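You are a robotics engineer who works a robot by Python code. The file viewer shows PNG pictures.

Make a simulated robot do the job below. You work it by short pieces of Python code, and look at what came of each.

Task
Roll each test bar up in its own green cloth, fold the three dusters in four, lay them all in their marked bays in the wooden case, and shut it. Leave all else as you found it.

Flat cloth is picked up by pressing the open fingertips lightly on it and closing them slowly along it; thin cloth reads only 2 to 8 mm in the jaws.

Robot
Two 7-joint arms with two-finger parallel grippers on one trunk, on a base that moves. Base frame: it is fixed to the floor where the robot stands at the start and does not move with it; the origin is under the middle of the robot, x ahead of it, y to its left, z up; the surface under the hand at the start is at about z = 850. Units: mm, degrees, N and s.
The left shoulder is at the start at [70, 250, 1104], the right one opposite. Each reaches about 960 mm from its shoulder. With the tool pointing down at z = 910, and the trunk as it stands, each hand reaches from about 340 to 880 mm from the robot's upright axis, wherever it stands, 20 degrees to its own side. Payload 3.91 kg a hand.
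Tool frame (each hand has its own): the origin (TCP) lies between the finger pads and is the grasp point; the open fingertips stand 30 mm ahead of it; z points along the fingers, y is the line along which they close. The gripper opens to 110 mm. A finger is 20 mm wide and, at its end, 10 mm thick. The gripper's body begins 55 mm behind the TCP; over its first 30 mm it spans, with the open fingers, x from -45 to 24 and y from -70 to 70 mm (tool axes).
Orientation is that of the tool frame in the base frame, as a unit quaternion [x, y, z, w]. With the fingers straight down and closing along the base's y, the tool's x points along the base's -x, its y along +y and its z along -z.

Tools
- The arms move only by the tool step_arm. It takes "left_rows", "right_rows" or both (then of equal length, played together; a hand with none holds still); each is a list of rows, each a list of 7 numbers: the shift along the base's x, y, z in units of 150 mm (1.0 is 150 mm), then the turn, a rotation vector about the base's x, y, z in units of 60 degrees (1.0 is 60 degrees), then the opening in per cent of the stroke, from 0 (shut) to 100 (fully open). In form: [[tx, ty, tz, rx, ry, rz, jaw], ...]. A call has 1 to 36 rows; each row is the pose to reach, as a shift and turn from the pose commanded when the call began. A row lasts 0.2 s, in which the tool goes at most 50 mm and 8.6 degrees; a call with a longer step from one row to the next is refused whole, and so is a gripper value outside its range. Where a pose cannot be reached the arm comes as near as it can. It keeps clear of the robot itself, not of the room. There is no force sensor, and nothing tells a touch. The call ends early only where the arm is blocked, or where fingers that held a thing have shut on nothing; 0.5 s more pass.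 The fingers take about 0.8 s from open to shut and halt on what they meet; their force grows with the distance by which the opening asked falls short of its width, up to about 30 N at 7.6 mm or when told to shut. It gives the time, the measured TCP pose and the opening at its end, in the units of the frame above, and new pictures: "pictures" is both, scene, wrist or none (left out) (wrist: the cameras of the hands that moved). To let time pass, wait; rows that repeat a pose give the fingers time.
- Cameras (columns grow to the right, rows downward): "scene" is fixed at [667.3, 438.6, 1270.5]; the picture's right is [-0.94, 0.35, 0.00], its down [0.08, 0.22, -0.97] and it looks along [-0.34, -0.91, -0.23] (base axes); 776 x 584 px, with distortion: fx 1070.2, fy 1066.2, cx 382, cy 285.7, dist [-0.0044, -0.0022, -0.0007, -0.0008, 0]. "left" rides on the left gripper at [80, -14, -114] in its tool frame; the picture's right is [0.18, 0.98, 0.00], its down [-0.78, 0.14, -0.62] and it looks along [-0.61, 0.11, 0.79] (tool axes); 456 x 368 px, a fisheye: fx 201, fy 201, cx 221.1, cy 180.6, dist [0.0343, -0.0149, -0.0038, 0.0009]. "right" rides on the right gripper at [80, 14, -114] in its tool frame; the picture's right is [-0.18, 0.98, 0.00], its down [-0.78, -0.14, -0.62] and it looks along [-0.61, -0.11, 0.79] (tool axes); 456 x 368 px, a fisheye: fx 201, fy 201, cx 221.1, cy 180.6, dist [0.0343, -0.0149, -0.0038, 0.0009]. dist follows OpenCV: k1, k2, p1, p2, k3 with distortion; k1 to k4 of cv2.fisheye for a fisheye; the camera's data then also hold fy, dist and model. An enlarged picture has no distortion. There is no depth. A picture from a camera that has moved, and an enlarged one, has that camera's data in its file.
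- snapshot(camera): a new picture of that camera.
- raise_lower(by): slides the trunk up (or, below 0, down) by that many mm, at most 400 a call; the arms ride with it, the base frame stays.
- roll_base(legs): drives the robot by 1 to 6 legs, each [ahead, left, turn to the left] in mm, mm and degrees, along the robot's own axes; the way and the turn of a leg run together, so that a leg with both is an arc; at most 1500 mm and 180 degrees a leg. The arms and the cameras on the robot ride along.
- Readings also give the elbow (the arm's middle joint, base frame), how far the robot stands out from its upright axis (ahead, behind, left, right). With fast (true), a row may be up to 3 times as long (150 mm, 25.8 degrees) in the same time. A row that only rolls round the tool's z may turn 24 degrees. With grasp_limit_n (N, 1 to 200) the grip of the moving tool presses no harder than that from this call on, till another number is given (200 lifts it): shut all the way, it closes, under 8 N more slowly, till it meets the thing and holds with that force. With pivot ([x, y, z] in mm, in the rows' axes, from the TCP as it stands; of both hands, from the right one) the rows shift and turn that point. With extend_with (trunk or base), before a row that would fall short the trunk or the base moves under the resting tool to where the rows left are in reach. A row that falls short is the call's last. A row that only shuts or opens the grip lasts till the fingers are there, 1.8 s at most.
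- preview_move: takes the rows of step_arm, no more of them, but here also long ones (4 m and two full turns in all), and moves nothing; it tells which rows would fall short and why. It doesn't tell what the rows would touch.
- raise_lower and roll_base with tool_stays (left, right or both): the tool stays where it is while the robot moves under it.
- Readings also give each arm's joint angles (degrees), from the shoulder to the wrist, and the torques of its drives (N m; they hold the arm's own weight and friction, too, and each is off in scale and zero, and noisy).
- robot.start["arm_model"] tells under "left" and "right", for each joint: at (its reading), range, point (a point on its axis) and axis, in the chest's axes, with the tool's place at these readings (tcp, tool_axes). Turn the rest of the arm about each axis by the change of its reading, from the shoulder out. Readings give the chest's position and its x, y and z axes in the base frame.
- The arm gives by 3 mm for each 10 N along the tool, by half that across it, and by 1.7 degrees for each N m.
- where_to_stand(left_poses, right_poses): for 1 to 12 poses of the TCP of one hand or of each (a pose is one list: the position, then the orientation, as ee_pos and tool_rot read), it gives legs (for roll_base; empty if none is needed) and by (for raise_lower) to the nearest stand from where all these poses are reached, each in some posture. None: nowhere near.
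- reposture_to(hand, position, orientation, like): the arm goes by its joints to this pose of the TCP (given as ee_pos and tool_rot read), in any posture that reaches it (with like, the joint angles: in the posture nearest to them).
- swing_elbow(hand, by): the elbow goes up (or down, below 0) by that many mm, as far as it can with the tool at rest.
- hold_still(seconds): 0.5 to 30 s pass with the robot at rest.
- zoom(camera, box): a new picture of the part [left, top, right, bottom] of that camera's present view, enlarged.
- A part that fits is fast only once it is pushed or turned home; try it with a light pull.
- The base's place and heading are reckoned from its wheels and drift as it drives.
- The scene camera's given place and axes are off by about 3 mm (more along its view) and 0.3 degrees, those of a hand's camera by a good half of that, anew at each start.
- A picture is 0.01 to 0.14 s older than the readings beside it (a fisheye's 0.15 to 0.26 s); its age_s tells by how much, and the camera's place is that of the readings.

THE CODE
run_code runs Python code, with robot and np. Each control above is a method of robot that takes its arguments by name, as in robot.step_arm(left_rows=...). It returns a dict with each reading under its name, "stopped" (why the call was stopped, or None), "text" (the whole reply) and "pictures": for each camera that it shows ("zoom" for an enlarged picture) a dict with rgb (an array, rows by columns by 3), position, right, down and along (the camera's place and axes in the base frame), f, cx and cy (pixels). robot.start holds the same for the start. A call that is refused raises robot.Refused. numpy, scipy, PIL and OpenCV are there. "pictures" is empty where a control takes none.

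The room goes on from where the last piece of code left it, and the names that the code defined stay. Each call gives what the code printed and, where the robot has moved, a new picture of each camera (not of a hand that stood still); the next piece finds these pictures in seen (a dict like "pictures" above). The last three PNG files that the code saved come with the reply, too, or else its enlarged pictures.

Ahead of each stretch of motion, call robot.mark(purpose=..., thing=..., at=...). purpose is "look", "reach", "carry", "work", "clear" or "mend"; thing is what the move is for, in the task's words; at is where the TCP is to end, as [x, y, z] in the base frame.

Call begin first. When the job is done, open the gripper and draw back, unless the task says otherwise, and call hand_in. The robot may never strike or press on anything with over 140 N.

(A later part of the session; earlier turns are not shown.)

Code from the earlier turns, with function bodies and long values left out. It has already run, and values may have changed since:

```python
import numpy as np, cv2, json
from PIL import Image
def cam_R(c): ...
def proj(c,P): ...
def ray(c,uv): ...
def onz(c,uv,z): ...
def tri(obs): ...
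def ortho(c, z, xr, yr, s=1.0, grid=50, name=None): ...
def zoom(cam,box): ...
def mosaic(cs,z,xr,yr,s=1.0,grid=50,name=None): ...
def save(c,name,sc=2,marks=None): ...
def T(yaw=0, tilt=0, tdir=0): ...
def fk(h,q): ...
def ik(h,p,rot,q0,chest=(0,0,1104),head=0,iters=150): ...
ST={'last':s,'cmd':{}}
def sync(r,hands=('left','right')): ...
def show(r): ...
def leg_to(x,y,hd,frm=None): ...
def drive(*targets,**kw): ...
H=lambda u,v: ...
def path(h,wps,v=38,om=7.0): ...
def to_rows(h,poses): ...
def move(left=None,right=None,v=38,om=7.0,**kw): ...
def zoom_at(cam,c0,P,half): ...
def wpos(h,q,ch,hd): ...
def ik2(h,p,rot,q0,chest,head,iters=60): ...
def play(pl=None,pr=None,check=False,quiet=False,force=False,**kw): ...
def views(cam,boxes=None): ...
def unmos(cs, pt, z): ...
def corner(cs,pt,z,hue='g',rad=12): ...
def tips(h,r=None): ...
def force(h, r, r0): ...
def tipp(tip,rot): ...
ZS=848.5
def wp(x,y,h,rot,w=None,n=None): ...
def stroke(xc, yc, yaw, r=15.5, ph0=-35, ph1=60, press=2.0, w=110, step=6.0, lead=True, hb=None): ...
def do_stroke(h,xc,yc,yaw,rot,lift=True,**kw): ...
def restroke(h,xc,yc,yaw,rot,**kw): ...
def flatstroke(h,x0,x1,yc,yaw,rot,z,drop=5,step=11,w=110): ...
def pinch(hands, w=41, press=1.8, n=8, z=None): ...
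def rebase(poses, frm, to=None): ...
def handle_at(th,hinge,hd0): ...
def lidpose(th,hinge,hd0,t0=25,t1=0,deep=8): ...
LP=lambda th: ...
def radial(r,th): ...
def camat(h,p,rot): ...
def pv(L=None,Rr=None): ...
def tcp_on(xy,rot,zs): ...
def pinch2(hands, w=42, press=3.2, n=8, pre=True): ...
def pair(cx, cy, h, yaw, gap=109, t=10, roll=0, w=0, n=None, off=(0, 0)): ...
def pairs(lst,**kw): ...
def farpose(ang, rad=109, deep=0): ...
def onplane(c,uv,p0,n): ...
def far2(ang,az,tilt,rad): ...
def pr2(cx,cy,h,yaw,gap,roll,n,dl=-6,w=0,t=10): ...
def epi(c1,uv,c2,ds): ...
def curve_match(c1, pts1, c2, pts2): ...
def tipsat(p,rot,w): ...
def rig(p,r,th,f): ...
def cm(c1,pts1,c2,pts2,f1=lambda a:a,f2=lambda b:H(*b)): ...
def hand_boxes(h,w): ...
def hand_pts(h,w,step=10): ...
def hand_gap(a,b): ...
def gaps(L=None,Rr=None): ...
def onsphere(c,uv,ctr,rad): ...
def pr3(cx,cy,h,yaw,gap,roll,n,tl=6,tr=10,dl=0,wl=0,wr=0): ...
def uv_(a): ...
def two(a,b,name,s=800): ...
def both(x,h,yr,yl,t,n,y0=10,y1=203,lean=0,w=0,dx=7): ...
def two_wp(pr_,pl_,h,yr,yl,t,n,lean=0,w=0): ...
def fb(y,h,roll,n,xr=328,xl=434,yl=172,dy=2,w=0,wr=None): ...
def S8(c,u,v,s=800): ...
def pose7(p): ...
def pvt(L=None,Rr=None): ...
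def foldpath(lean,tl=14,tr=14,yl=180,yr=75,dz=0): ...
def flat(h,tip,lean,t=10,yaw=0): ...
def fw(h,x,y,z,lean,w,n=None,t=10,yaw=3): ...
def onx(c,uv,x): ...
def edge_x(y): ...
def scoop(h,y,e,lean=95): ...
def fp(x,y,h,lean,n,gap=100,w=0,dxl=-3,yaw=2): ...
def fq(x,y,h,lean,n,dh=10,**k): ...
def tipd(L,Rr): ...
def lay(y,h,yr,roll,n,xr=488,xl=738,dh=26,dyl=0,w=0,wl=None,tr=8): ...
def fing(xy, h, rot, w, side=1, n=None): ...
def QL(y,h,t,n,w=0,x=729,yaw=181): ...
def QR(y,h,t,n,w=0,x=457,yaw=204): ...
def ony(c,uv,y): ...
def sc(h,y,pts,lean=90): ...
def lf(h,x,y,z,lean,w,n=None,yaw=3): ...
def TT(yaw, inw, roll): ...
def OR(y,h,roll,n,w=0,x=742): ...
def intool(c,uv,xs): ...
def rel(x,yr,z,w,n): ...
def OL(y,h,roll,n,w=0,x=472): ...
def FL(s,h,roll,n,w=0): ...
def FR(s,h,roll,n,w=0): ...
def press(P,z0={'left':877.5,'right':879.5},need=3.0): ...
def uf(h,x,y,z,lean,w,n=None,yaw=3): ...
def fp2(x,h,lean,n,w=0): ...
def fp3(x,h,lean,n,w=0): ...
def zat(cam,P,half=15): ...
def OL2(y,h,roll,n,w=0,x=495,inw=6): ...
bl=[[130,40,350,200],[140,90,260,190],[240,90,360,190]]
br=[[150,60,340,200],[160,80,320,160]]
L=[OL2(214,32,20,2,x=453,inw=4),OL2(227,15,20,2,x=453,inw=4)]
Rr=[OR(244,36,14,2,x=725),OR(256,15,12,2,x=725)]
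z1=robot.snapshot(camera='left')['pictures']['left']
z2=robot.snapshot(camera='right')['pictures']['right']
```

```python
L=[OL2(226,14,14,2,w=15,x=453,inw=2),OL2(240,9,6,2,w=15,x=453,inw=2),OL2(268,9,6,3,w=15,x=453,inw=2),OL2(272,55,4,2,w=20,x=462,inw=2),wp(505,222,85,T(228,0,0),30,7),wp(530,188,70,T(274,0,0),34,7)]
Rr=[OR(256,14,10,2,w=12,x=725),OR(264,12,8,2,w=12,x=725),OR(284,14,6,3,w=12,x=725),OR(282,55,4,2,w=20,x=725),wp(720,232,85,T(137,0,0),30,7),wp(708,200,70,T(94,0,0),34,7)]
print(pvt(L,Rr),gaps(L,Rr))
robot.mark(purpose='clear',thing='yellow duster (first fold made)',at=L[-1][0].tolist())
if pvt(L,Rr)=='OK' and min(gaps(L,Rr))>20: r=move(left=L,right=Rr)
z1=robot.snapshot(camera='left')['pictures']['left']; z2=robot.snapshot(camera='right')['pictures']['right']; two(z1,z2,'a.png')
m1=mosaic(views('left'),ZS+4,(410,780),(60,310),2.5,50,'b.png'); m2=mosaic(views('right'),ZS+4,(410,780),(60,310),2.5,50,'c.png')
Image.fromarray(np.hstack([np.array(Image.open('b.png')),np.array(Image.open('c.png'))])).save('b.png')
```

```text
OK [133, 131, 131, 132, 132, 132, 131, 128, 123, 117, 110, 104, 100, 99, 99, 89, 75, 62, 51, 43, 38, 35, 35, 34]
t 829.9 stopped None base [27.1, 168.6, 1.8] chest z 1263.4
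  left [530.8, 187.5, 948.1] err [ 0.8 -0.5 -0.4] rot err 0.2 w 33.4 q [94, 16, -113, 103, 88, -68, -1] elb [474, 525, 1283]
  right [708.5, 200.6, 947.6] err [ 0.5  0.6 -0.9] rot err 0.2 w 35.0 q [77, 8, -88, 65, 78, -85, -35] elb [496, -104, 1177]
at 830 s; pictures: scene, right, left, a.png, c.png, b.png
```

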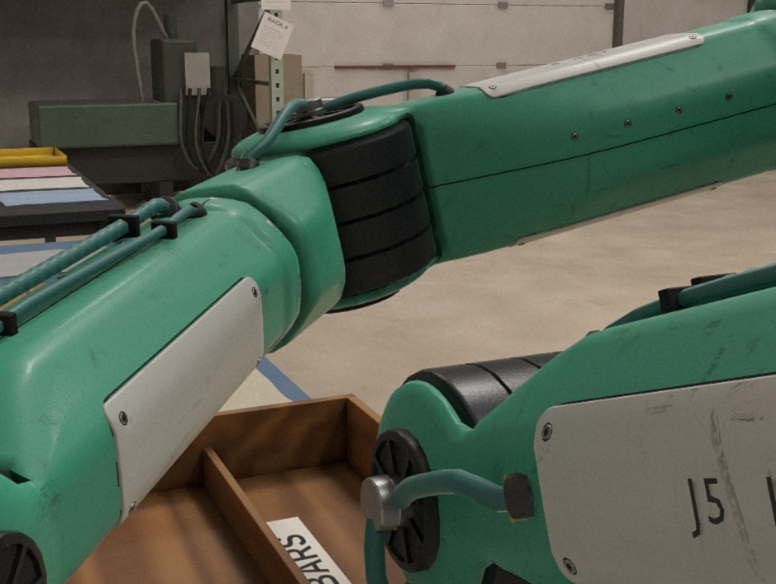

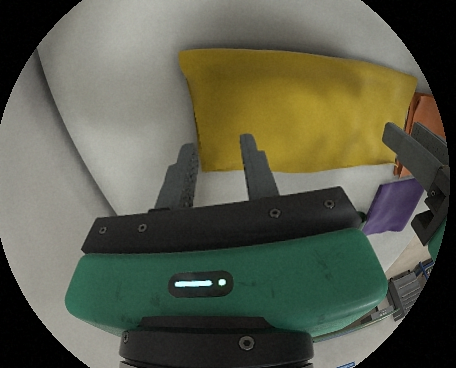

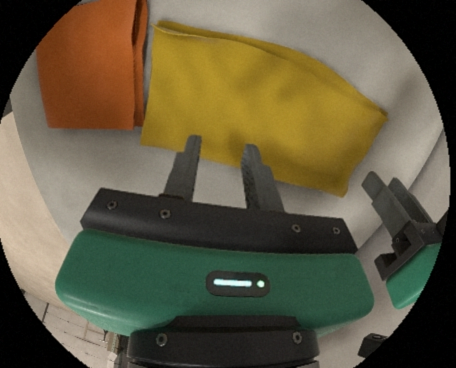

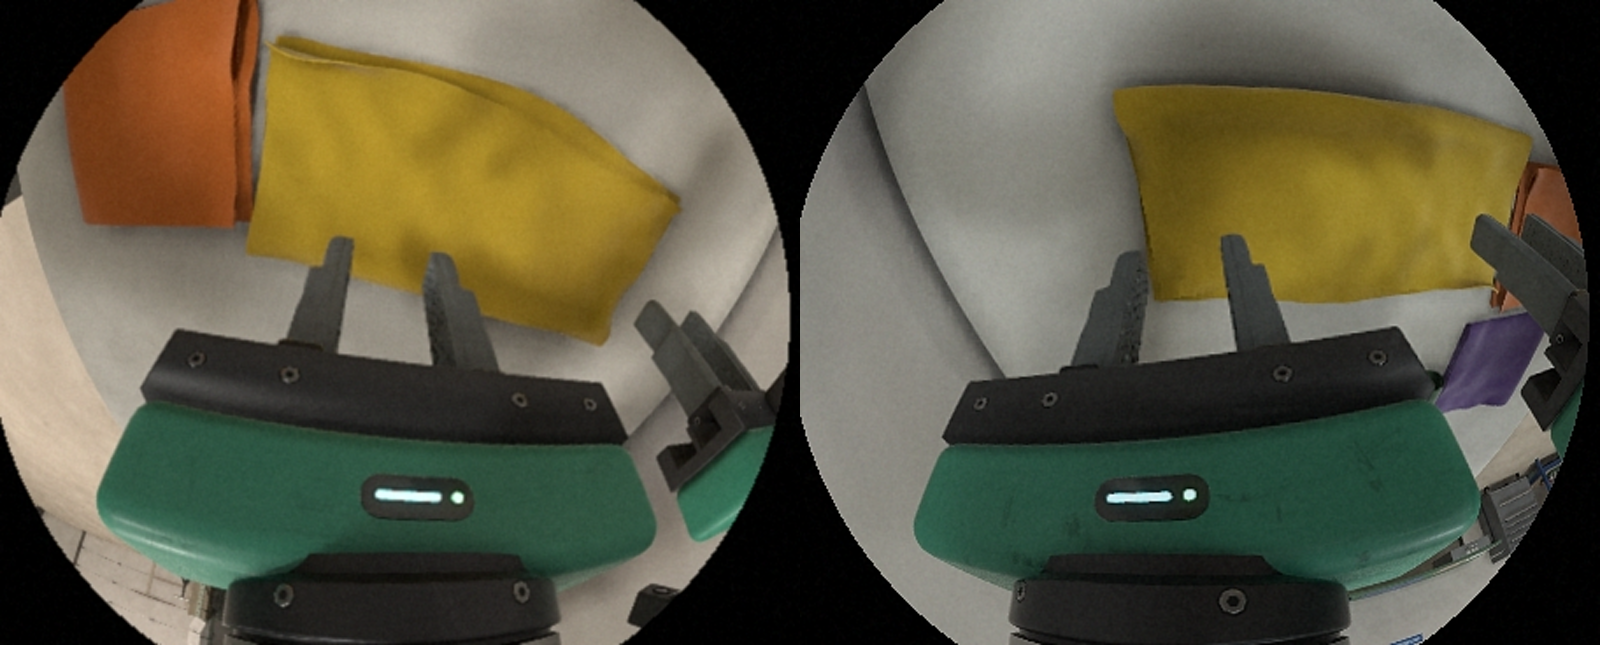

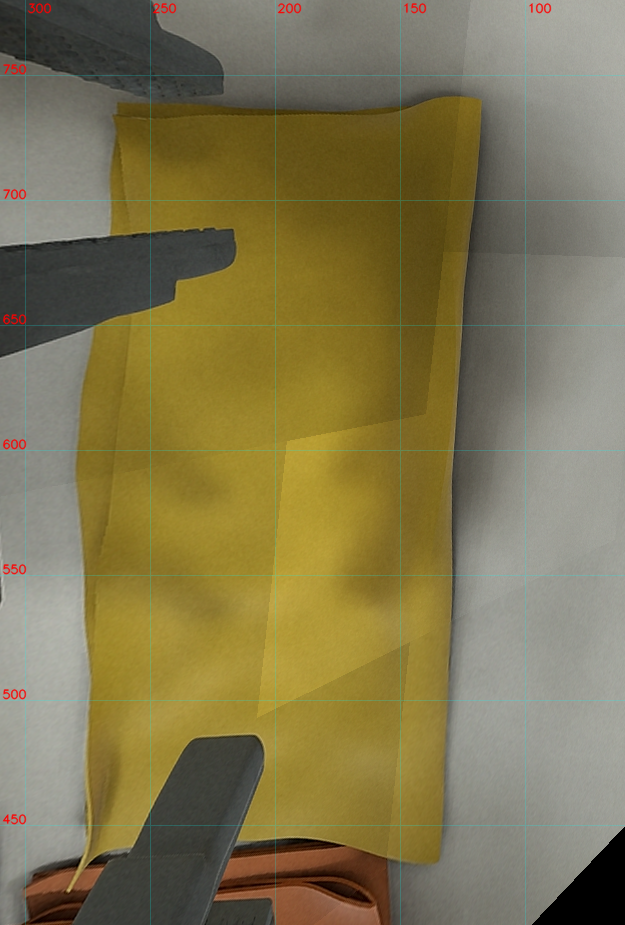

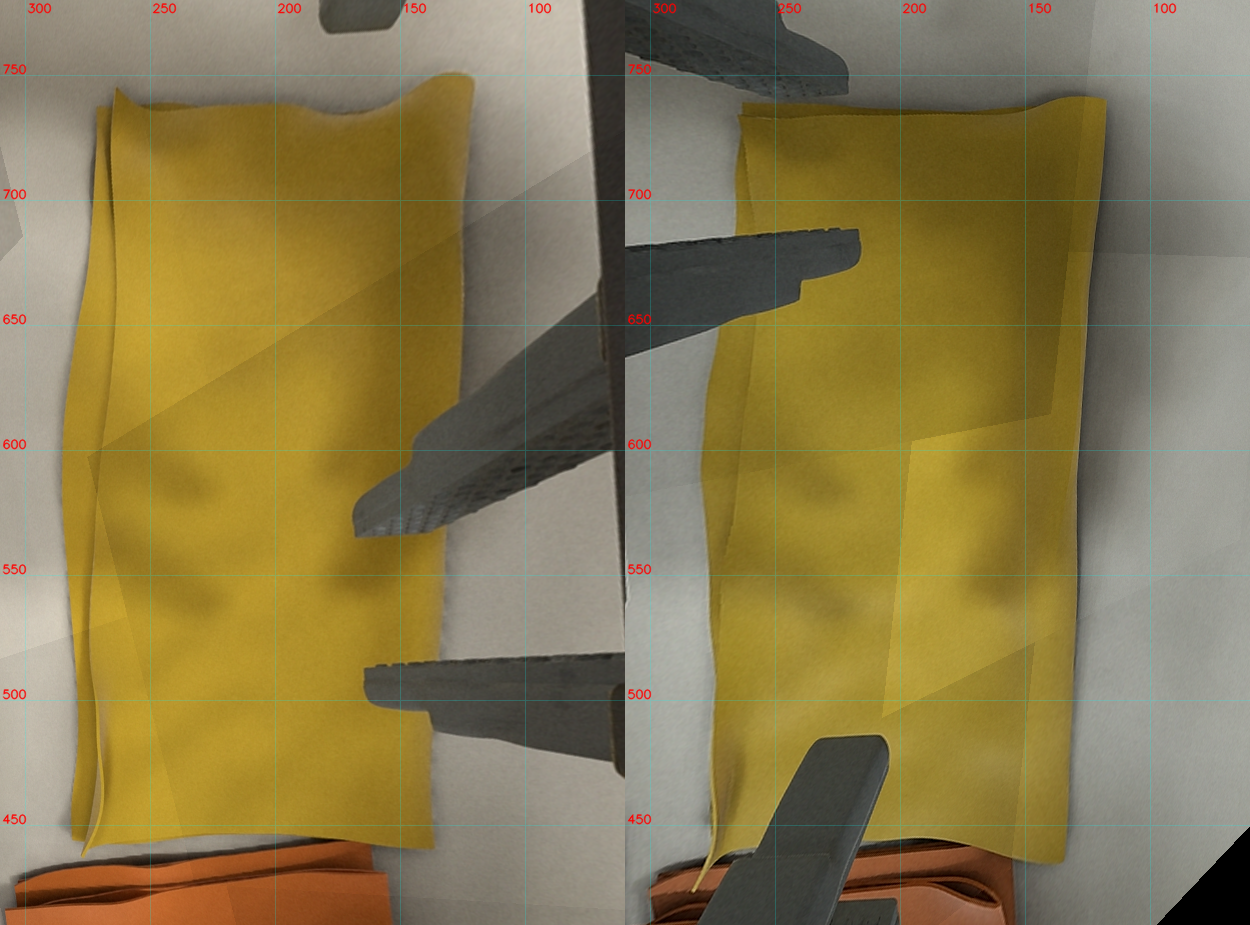

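```python
rLs=T(267,0,0); rRs=T(87,0,0)
robot.mark(purpose='work',thing='yellow duster (smooth the hem)',at=[478,296,884])
L=[wp(490,235,40,T(270,0,0),34,4),wp(478,248,6,rLs,34,3)]; Rr=[wp(708,195,12,rRs,34,4),([708,195,878.5],rRs,34,3)]
print(pvt(L,Rr),min(gaps(L,Rr))); r=move(left=L,right=Rr,quiet=True)
L=[wp(478,294,5,rLs,34,4),wp(486,290,35,rLs,34,2),wp(531,204,22,rLs,34,4)]
print(pvt(L),min(gaps(L))); r=move(left=L)
m1=mosaic(views('left'),ZS+4,(410,780),(60,310),2.5,50,'b.png')
```

```text
OK 42
OK 33
t 834.4 stopped None base [27.1, 168.6, 1.8] chest z 1264.3
  left [531.2, 204.1, 900.2] err [ 0.2  0.1 -0.3] rot err 0.3 w 33.4 q [90, 17, -117, 102, 84, -64, -9] elb [473, 531, 1257]
  right [708.0, 195.3, 879.2] err [0.  0.3 0.7] rot err 0.1 w 33.8 q [72, 7, -90, 61, 75, -79, -30] elb [487, -98, 1144]
at 834 s; pictures: scene, right, left, b.png
```

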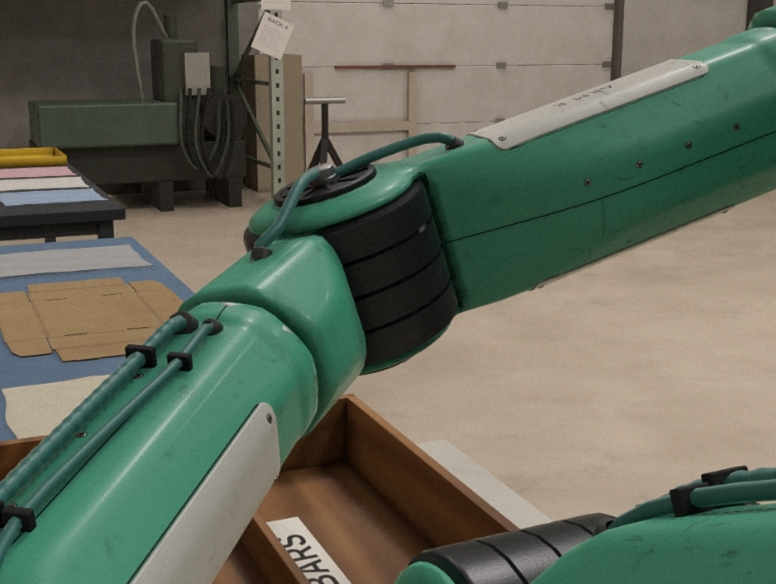

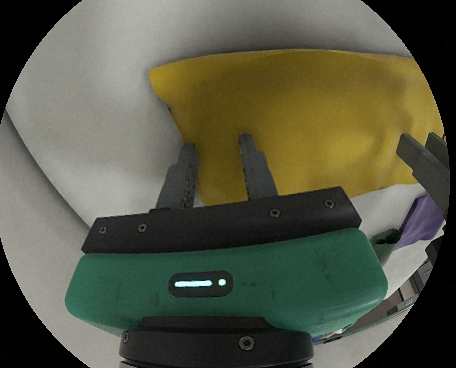

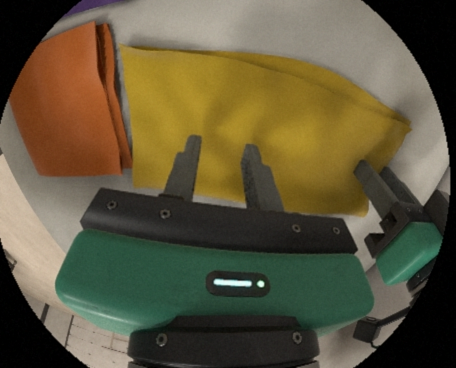

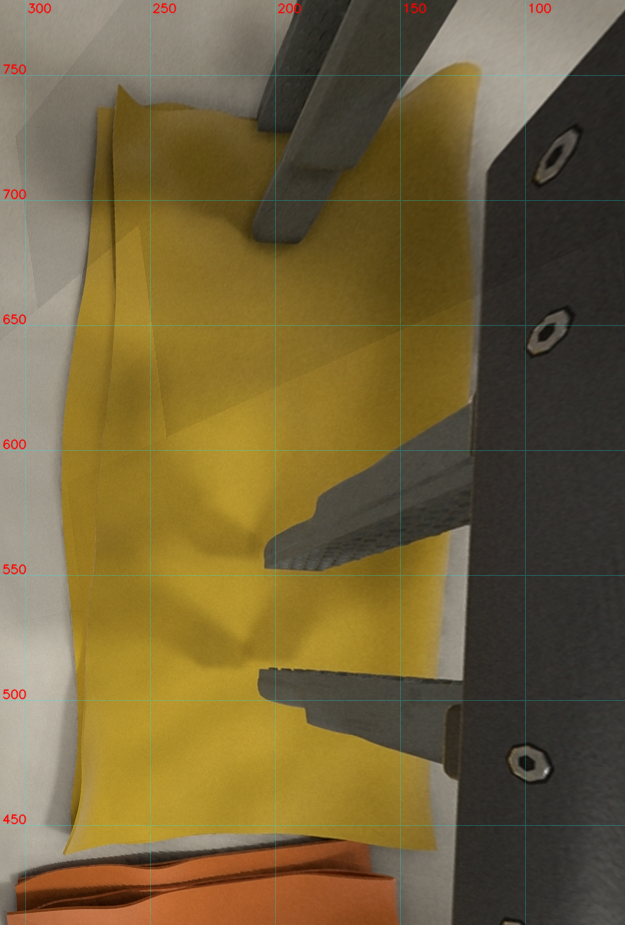

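```python
robot.mark(purpose='carry',thing='yellow duster (slide to the table edge)',at=[265,45,878])
P={'left':(531,204),'right':(708,195)}
r0=move(left=[([531,204,886],None,None,2)],quiet=True)
zl=877.5
for it in range(3):
    r=move(left=[([531,204,zl],None,None,1)],quiet=True); e=(r['left_ee_pos'][2]-zl)-(r0['left_ee_pos'][2]-886); print(zl,e,force('left',r,r0))
    if e>0.7: break
    zl-=1.5
zr=877.7
def rig(p,N0,h0,N1,h1):
    a=np.radians(h1-h0); M=np.array([[np.cos(a),-np.sin(a)],[np.sin(a),np.cos(a)]]); return np.array(N1)+M@(np.array(p)-N0)
N0=np.array([445,209]); N1=(452,155)
pl=rig(P['left'],N0,-2.7,N1,2.1); pr=rig(P['right'],N0,-2.7,N1,2.1)
L=[([*pl,zl],T(272,0,0),None,6)]; Rr=[([*pr,zr],T(92,0,0),None,6)]
print(pl,pr,pvt(L,Rr),min(gaps(L,Rr)))
r=move(left=L,right=Rr)
m1=mosaic(views('left'),ZS+4,(410,780),(30,310),2.2,50,'b.png')
```

```text
877.5 1.1000000000000227 [-0.5  1.8  6.9]
[538.11677511 157.21383023] [715.24911179 163.05637277] OK 33
t 837.2 stopped None base [27.1, 168.6, 1.8] chest z 1264.2
  left [537.8, 157.2, 878.0] err [-0.3 -0.   0.5] rot err 0.3 w 33.4 q [87, 10, -116, 95, 84, -64, -3] elb [482, 485, 1236]
  right [715.5, 163.8, 879.3] err [0.3 0.7 1.6] rot err 0.3 w 33.8 q [72, 11, -90, 62, 76, -79, -37] elb [486, -123, 1144]
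at 837 s; pictures: scene, right, left, b.png
```

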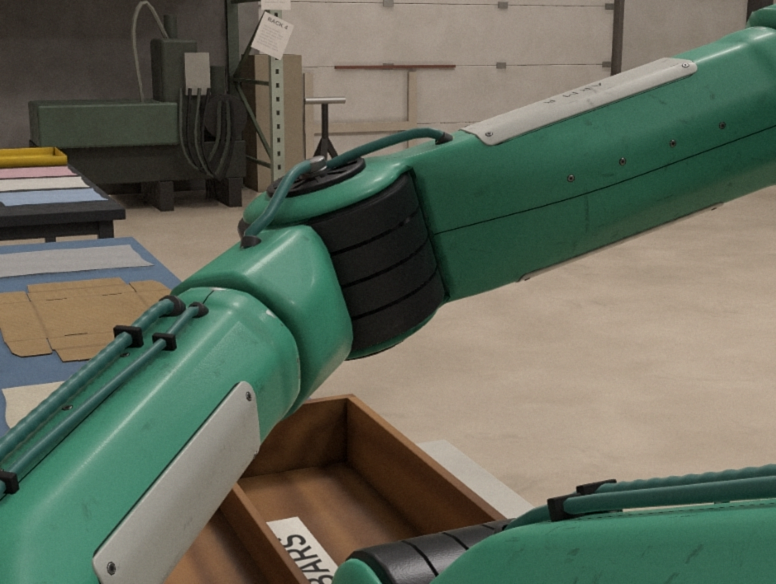

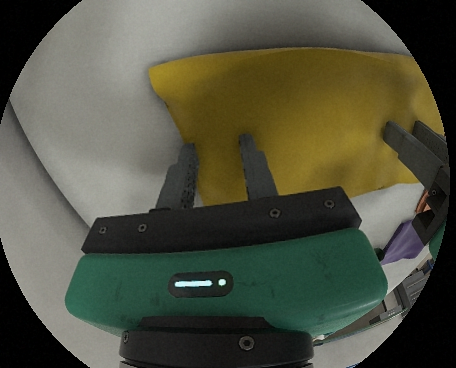

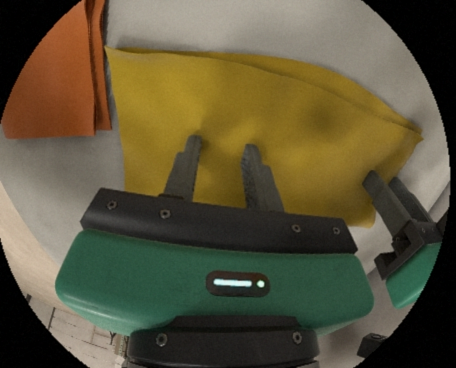

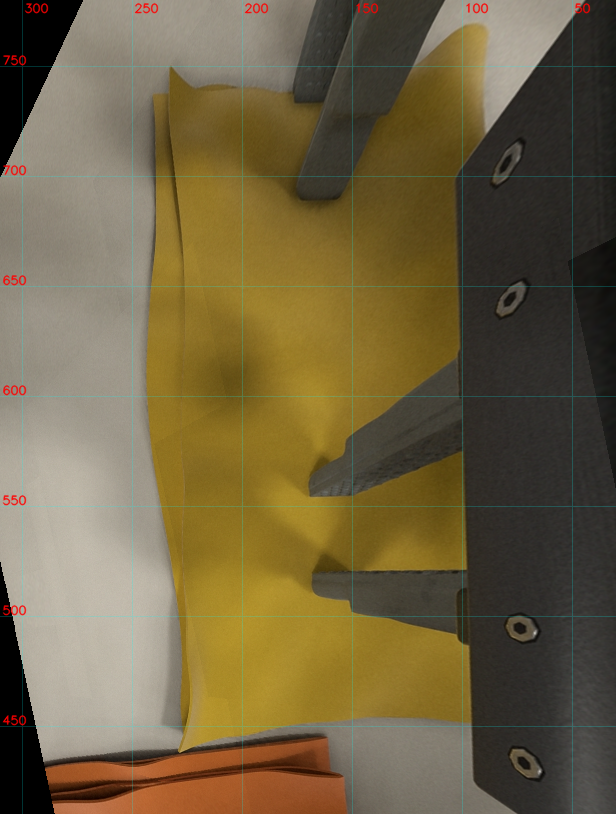

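```python
r=drive((31,50,1.8),(-243,45,3.0))
m1=mosaic(views('left'),ZS+4,(120,520),(-80,220),2.2,50,'b.png'); m2=mosaic(views('right'),ZS+4,(120,520),(-80,220),2.2,50,'c.png')
Image.fromarray(np.hstack([np.array(Image.open('b.png')),np.array(Image.open('c.png'))])).save('b.png')
z1=robot.snapshot(camera='left')['pictures']['left']; z2=robot.snapshot(camera='right')['pictures']['right']; two(z1,z2,'c.png')
```

```text
t 840.0 stopped None base [-247.4, 44.5, 3.6] chest z 1264.4
  left [266.3, 44.2, 877.9] err [0. 0. 0.] rot err 0.0 w 33.6 q [87, 10, -116, 94, 84, -64, -4] elb [201, 370, 1236]
  right [443.4, 55.8, 878.9] err [0. 0. 0.] rot err 0.0 w 33.8 q [72, 11, -90, 62, 76, -79, -37] elb [220, -235, 1145]
at 841 s; pictures: scene, right, left, b.png, c.png
```

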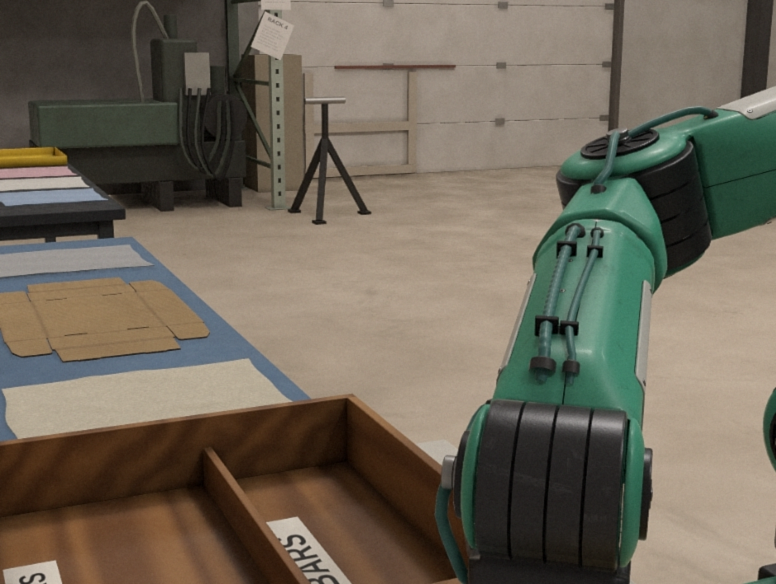

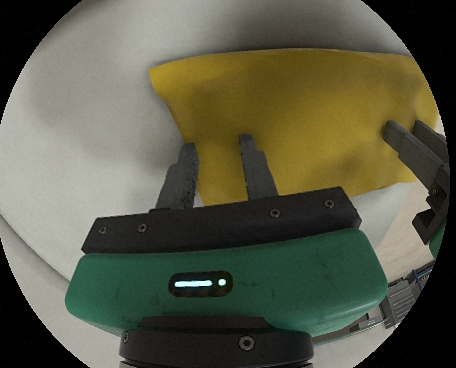

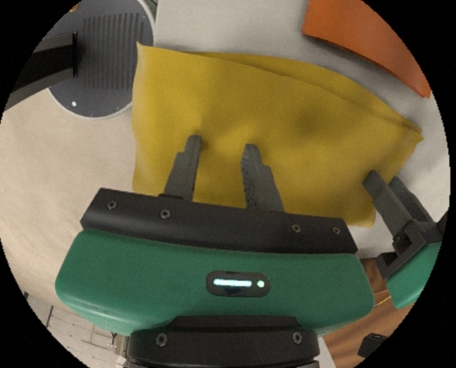

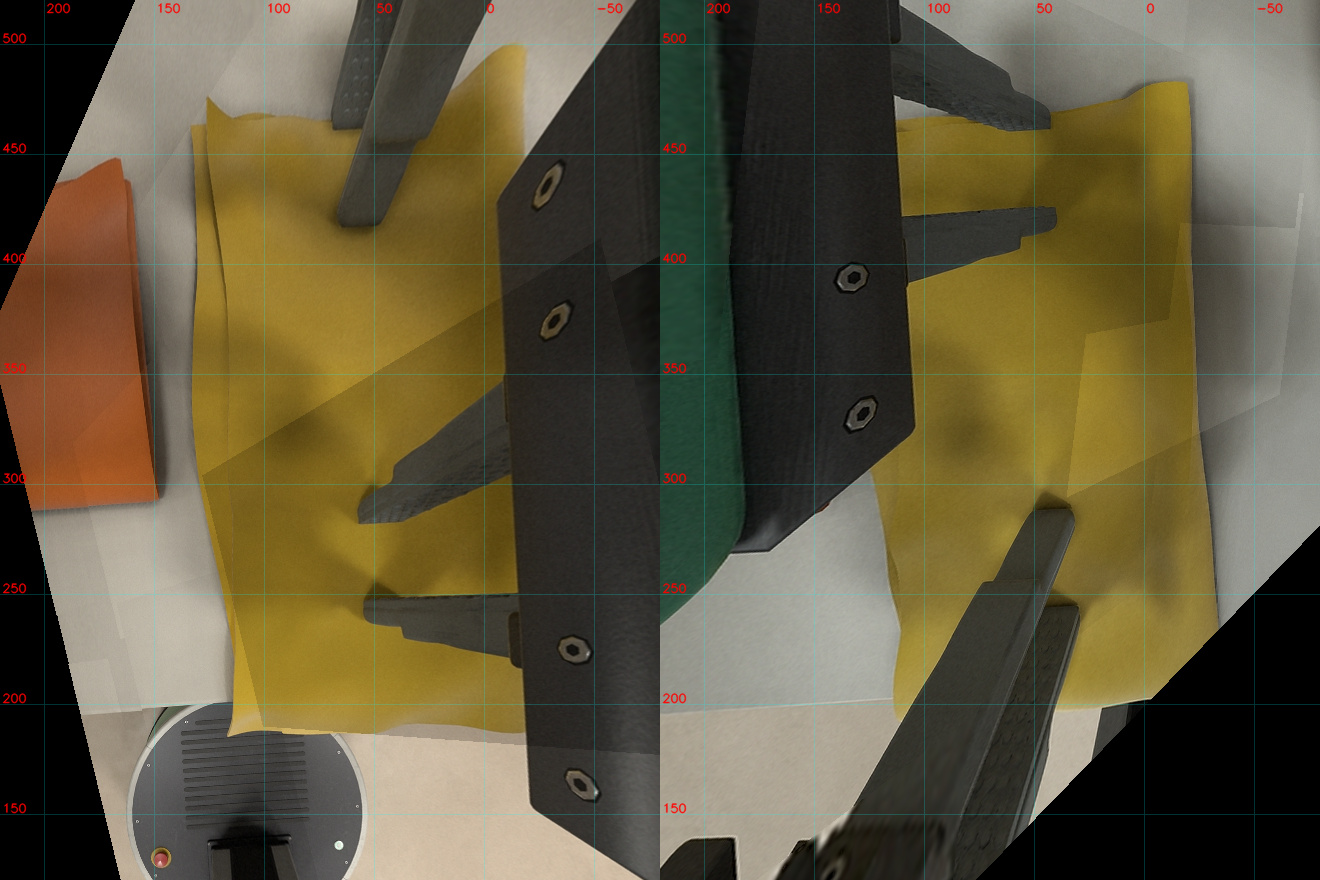

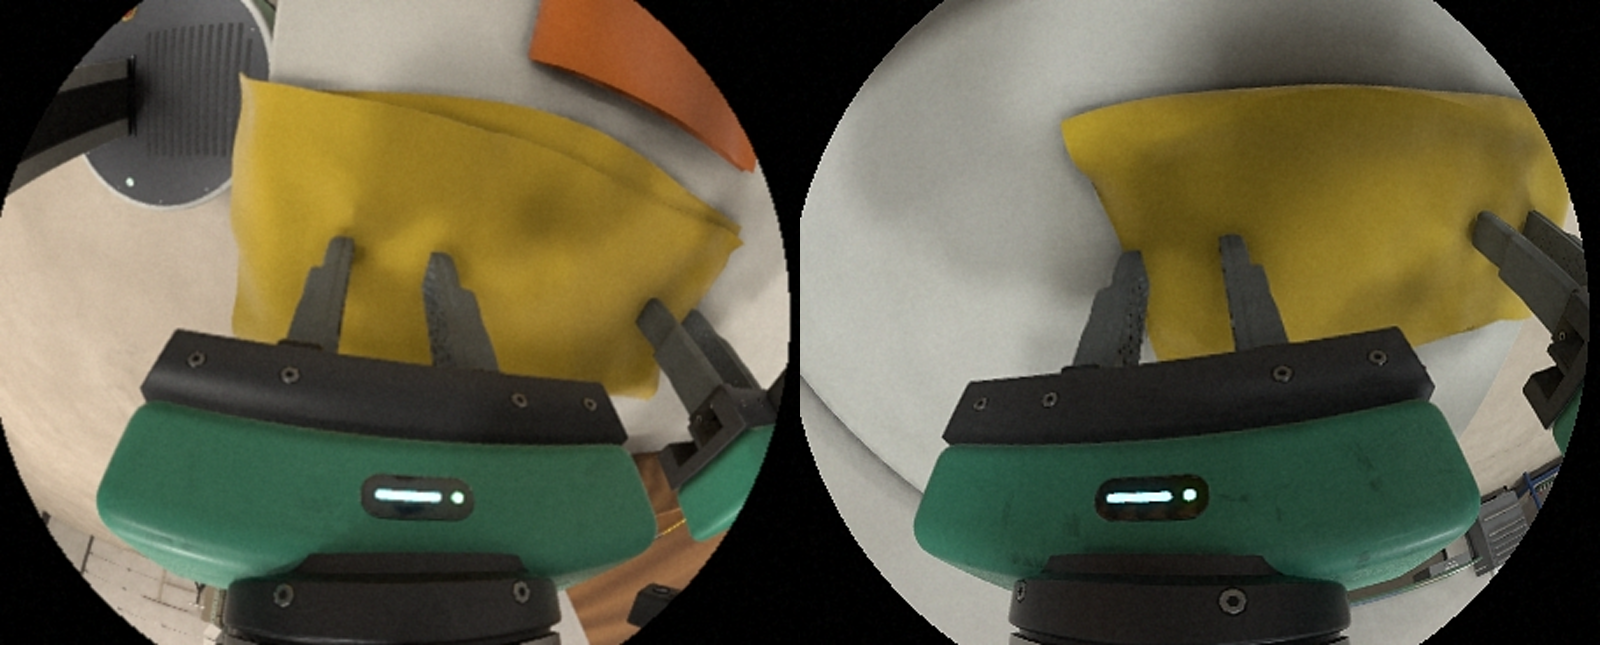

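```python
cl,cr=ST['cmd']['left'][0].copy(),ST['cmd']['right'][0].copy()
r=move(left=[([cl[0]-23,cl[1]-5,877.3],None,None,3)],right=[([cr[0]-23,cr[1]-5,877.7],None,None,3)],quiet=True)
# strip at near end: y -38..110
yL,yR=110-19,-38+19
eL,eR=202.5,209.5
L=[([cl[0]-23,cl[1]-5,910],None,40,2),fw('left',205,yL-10,935,15,60,4),fw('left',178,yL,915,42,80,4),fw('left',eL-42,yL,875,68,80,4)]
Rr=[([cr[0]-23,cr[1]-5,915],None,40,2),fw('right',330,yR+5,940,8,60,4),fw('right',205,yR,925,42,80,4),fw('right',eR-42,yR,875,68,80,4)]
print(pvt(L,Rr),gaps(L,Rr))
```

```text
OK [33, 33, 29, 23, 61, 74, 73, 68, 57, 51, 49, 48, 48, 47, 47]
at 842 s; pictures: scene, right, left
```

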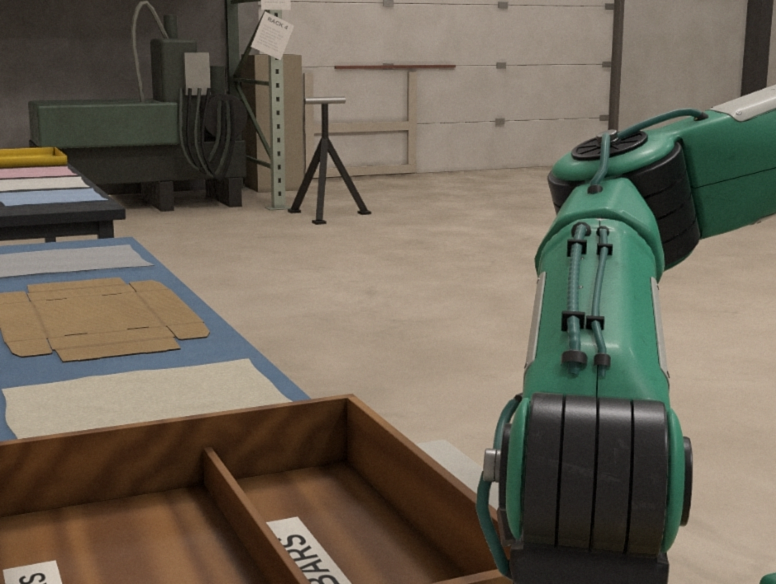

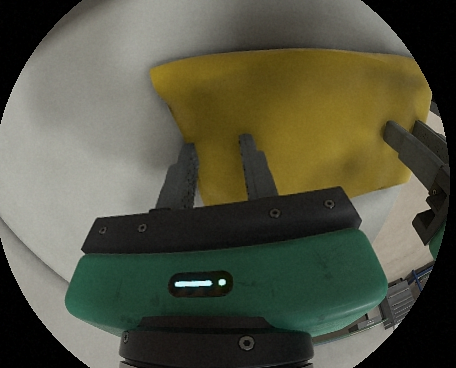

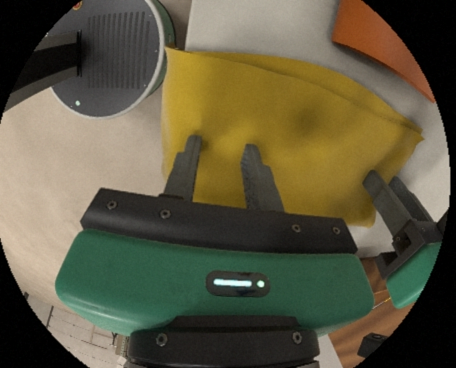

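```python
L+=[fw('left',eL-54,yL,846,90,80,4)]; Rr+=[fw('right',eR-54,yR,846,90,80,4)]
print(pvt(L,Rr),min(gaps(L,Rr)))
robot.mark(purpose='reach',thing='yellow duster, hanging end',at=L[-1][0].tolist())
if pvt(L,Rr)=='OK' and min(gaps(L,Rr))>20: r=move(left=L,right=Rr)
z1=robot.snapshot(camera='left')['pictures']['left']; z2=robot.snapshot(camera='right')['pictures']['right']; two(z1,z2,'a.png')
z1=zoom('left',[130,30,330,190]); z2=zoom('right',[120,30,320,190]); two(z1,z2,'b.png')
```

```text
OK 23
t 847.1 stopped None base [-247.5, 44.5, 3.6] chest z 1264.5
  left [117.4, 94.2, 846.6] err [-1.3 -0.5  0.6] rot err 0.4 w 79.4 q [53, 13, -136, 111, -48, -116, 27] elb [106, 393, 1016]
  right [124.8, -25.7, 847.6] err [-1.5  0.   1.6] rot err 0.2 w 80.0 q [37, 33, -117, 115, -67, -97, 19] elb [52, -393, 984]
at 847 s; pictures: scene, right, left, a.png, b.png
```

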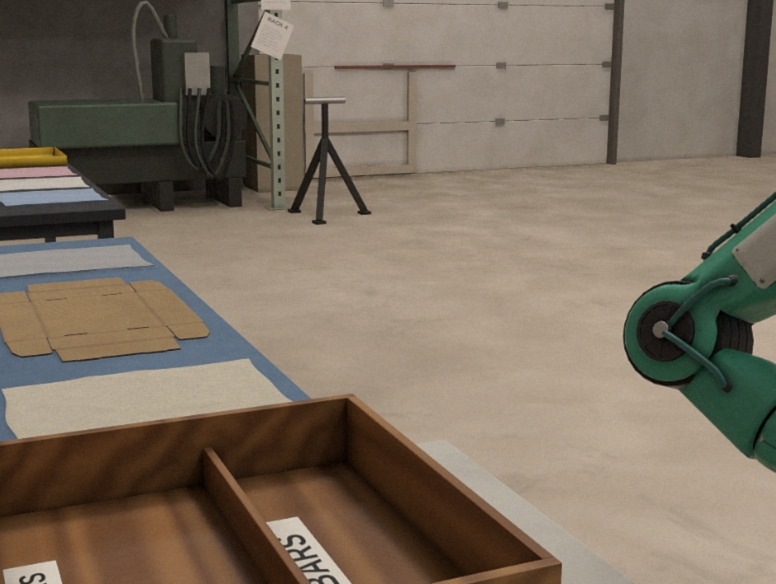

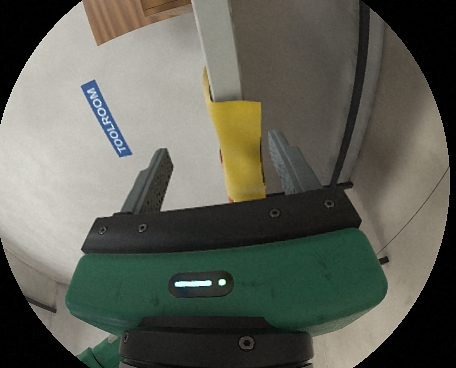

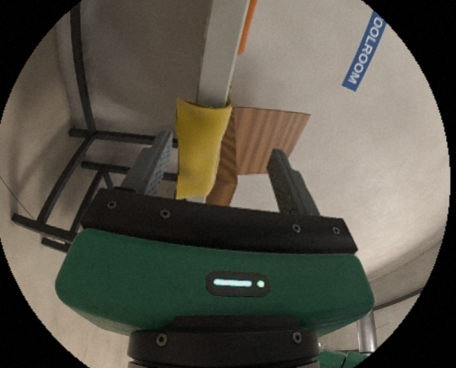

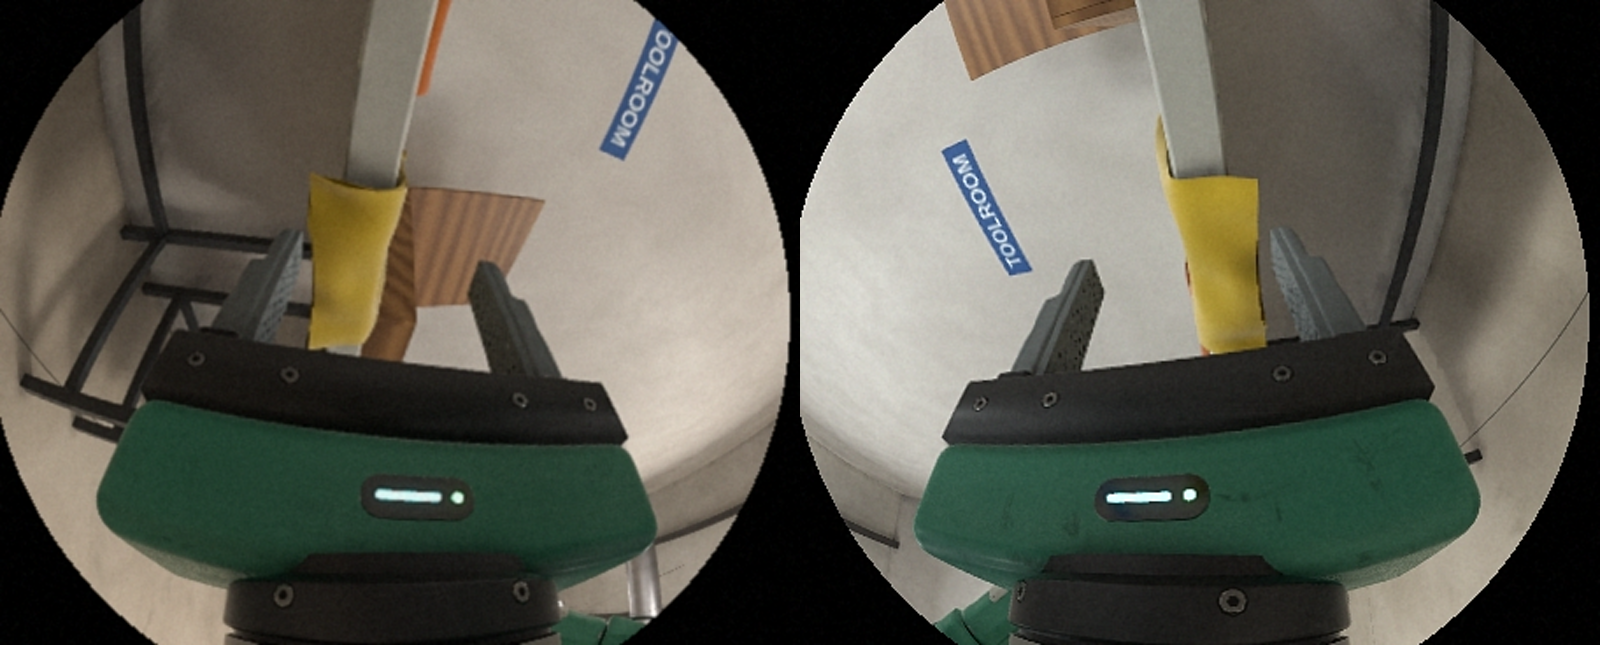

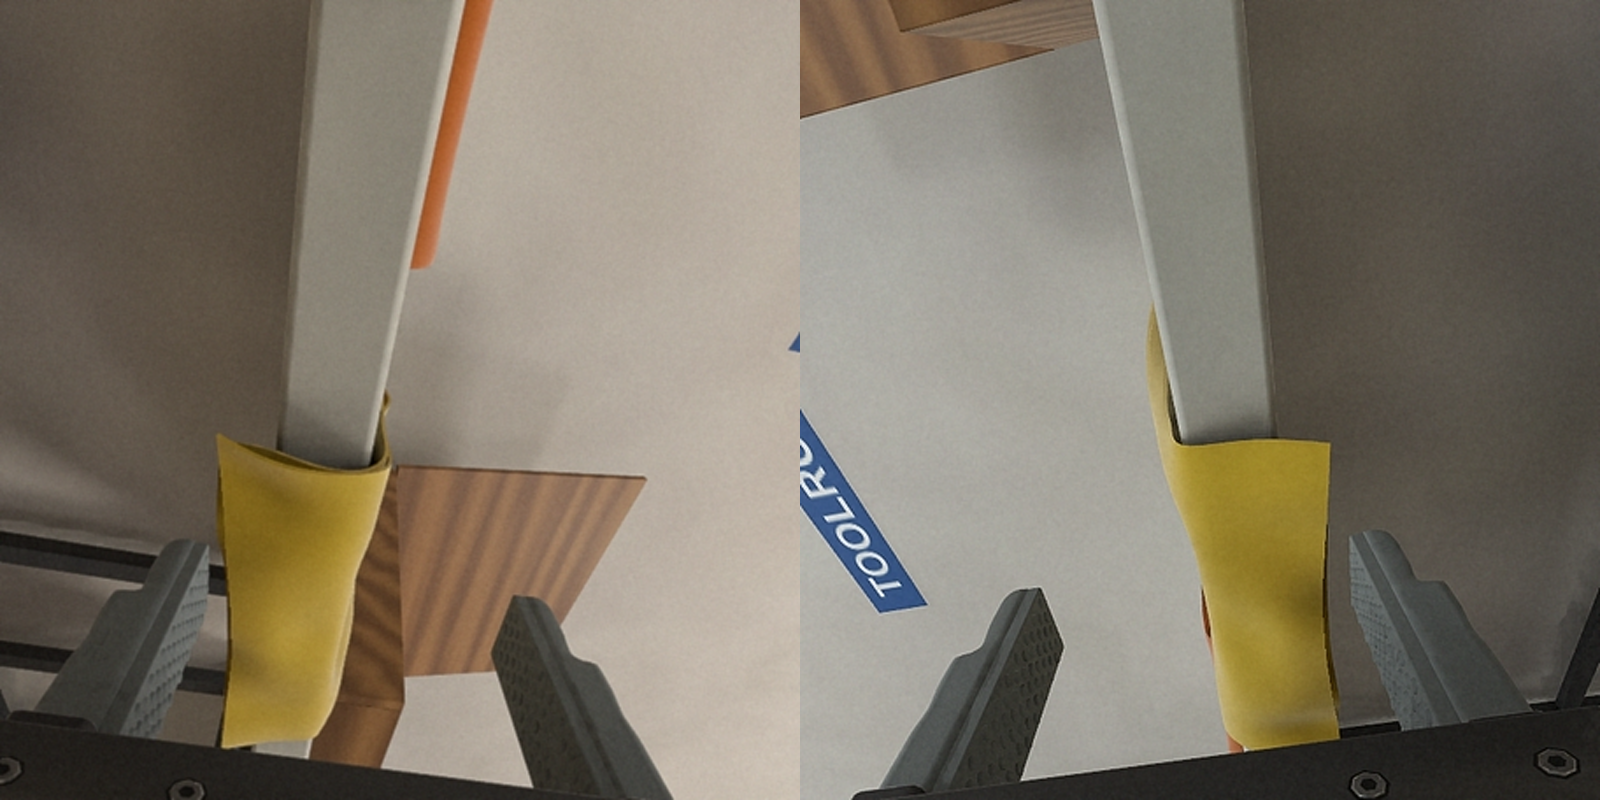

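```python
print('L corner',tri([(z1,S8(z1,217,433)),(z2,S8(z2,538,738))]))
print('R corner',tri([(z1,S8(z1,222,747)),(z2,S8(z2,530,443))]))
for c,pa in ((z1,[((378,440),(279,440)),((432,150),(301,150))]),(z2,[((380,440),(476,435)),((322,150),(454,140))])):
    for a,b in pa:
        for x in (195,200,205,210):
            A=onx(c,S8(c,*a),x)[0]; B=onx(c,S8(c,*b),x)[0]; print(x,A.round(1),B.round(1),round(A[2]-B[2],1))
print([onx(z1,S8(z1,*uv),196)[0].round(0).tolist() for uv in [(217,433),(228,600),(222,747),(385,470)]])
print([onx(z2,S8(z2,*uv),202)[0].round(0).tolist() for uv in [(530,443),(524,600),(538,738),(370,445)]])
```

```text
L corner (array([188.6, 113. , 803.3]), array([2., 2.]))
R corner (array([192.5, -36.4, 805.6]), array([0.5, 0.5]))
Traceback (most recent call last):
  File "code352", line 6, in <module>
    A=onx(c,S8(c,*a),x)[0]; B=onx(c,S8(c,*b),x)[0]; print(x,A.round(1),B.round(1),round(A[2]-B[2],1))
                                                                                        ~^^^
IndexError: invalid index to scalar variable.
at 847 s; pictures: none, as the robot has not moved
```

```python
def onX(c,uv,x):
    D=ray(c,uv)[0]; p=np.array(c['position'],float); return p+D*(x-p[0])/D[0]
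for c,pa in ((z1,[((378,440),(279,440)),((432,150),(301,150))]),(z2,[((380,440),(476,435)),((322,150),(454,140))])):
    for a,b in pa:
        for x in (190,200,210):
            A=onX(c,S8(c,*a),x); B=onX(c,S8(c,*b),x); print(x,A.round(1),B.round(1),round(A[2]-B[2],1))
print([onX(z1,S8(z1,*uv),192).round(0).tolist() for uv in [(217,433),(228,600),(222,747),(385,470)]])
print([onX(z2,S8(z2,*uv),196).round(0).tolist() for uv in [(530,443),(524,600),(538,738),(370,445)]])
```

```text
190 [190.  119.  848.2] [190.  113.6 819.3] 28.9
200 [200.  115.2 849.1] [200.  109.4 818.6] 30.5
210 [210.  111.3 850. ] [210.  105.3 817.8] 32.2
190 [190.  183.1 847. ] [190.  177.9 818.5] 28.5
200 [200.  182.9 847.8] [200.  177.4 817.7] 30.1
210 [210.  182.7 848.6] [210.  176.9 816.9] 31.7
190 [190.  -47.2 848.2] [190.  -43.4 821.5] 26.7
200 [200.  -42.  849.1] [200.  -37.9 820.8] 28.3
210 [210.  -36.8 850.1] [210.  -32.4 820.1] 30.0
190 [ 190.  -108.9  846.8] [ 190.  -105.5  820.6] 26.2
200 [ 200.  -107.6  847.7] [ 200.  -104.   819.8] 27.9
210 [ 210.  -106.2  848.6] [ 210.  -102.4  819.1] 29.5
[[192.0, 111.0, 801.0], [192.0, 50.0, 806.0], [192.0, -36.0, 805.0], [192.0, 110.0, 852.0]]
[[196.0, -34.0, 806.0], [196.0, 28.0, 809.0], [196.0, 124.0, 804.0], [196.0, -43.0, 852.0]]
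at 847 s; pictures: none, as the robot has not moved
```

```python
eL,eR=199,207; yL,yR=95,-18
def scp(pts):
    return ([lf('left',eL+12+dx,yL,z,90,w,n) for dx,z,w,n in pts],[lf('right',eR+12+dx,yR,z,90,w,n) for dx,z,w,n in pts])
L,Rr=scp([(-52,785,88,3),(0,785,88,4),(0,801,84,2)])
print(pvt(L,Rr),min(gaps(L,Rr)))
if pvt(L,Rr)=='OK' and min(gaps(L,Rr))>20: r=move(left=L,right=Rr)
z1=zoom('left',[120,90,300,210]); z2=zoom('right',[150,90,330,210]); two(z1,z2,'a.png')
```

```text
OK 48
t 849.5 stopped None base [-247.5, 44.5, 3.6] chest z 1264.2
  left [180.3, 98.5, 843.9] err [-0.9 -0.2  0.9] rot err 0.3 w 76.6 q [45, 23, -118, 107, -56, -96, 21] elb [58, 453, 994]
  right [188.8, -24.7, 843.9] err [-1.   0.   0.9] rot err 0.2 w 77.0 q [42, 33, -114, 111, -61, -91, 22] elb [74, -395, 1002]
at 850 s; pictures: scene, right, left, a.png
```

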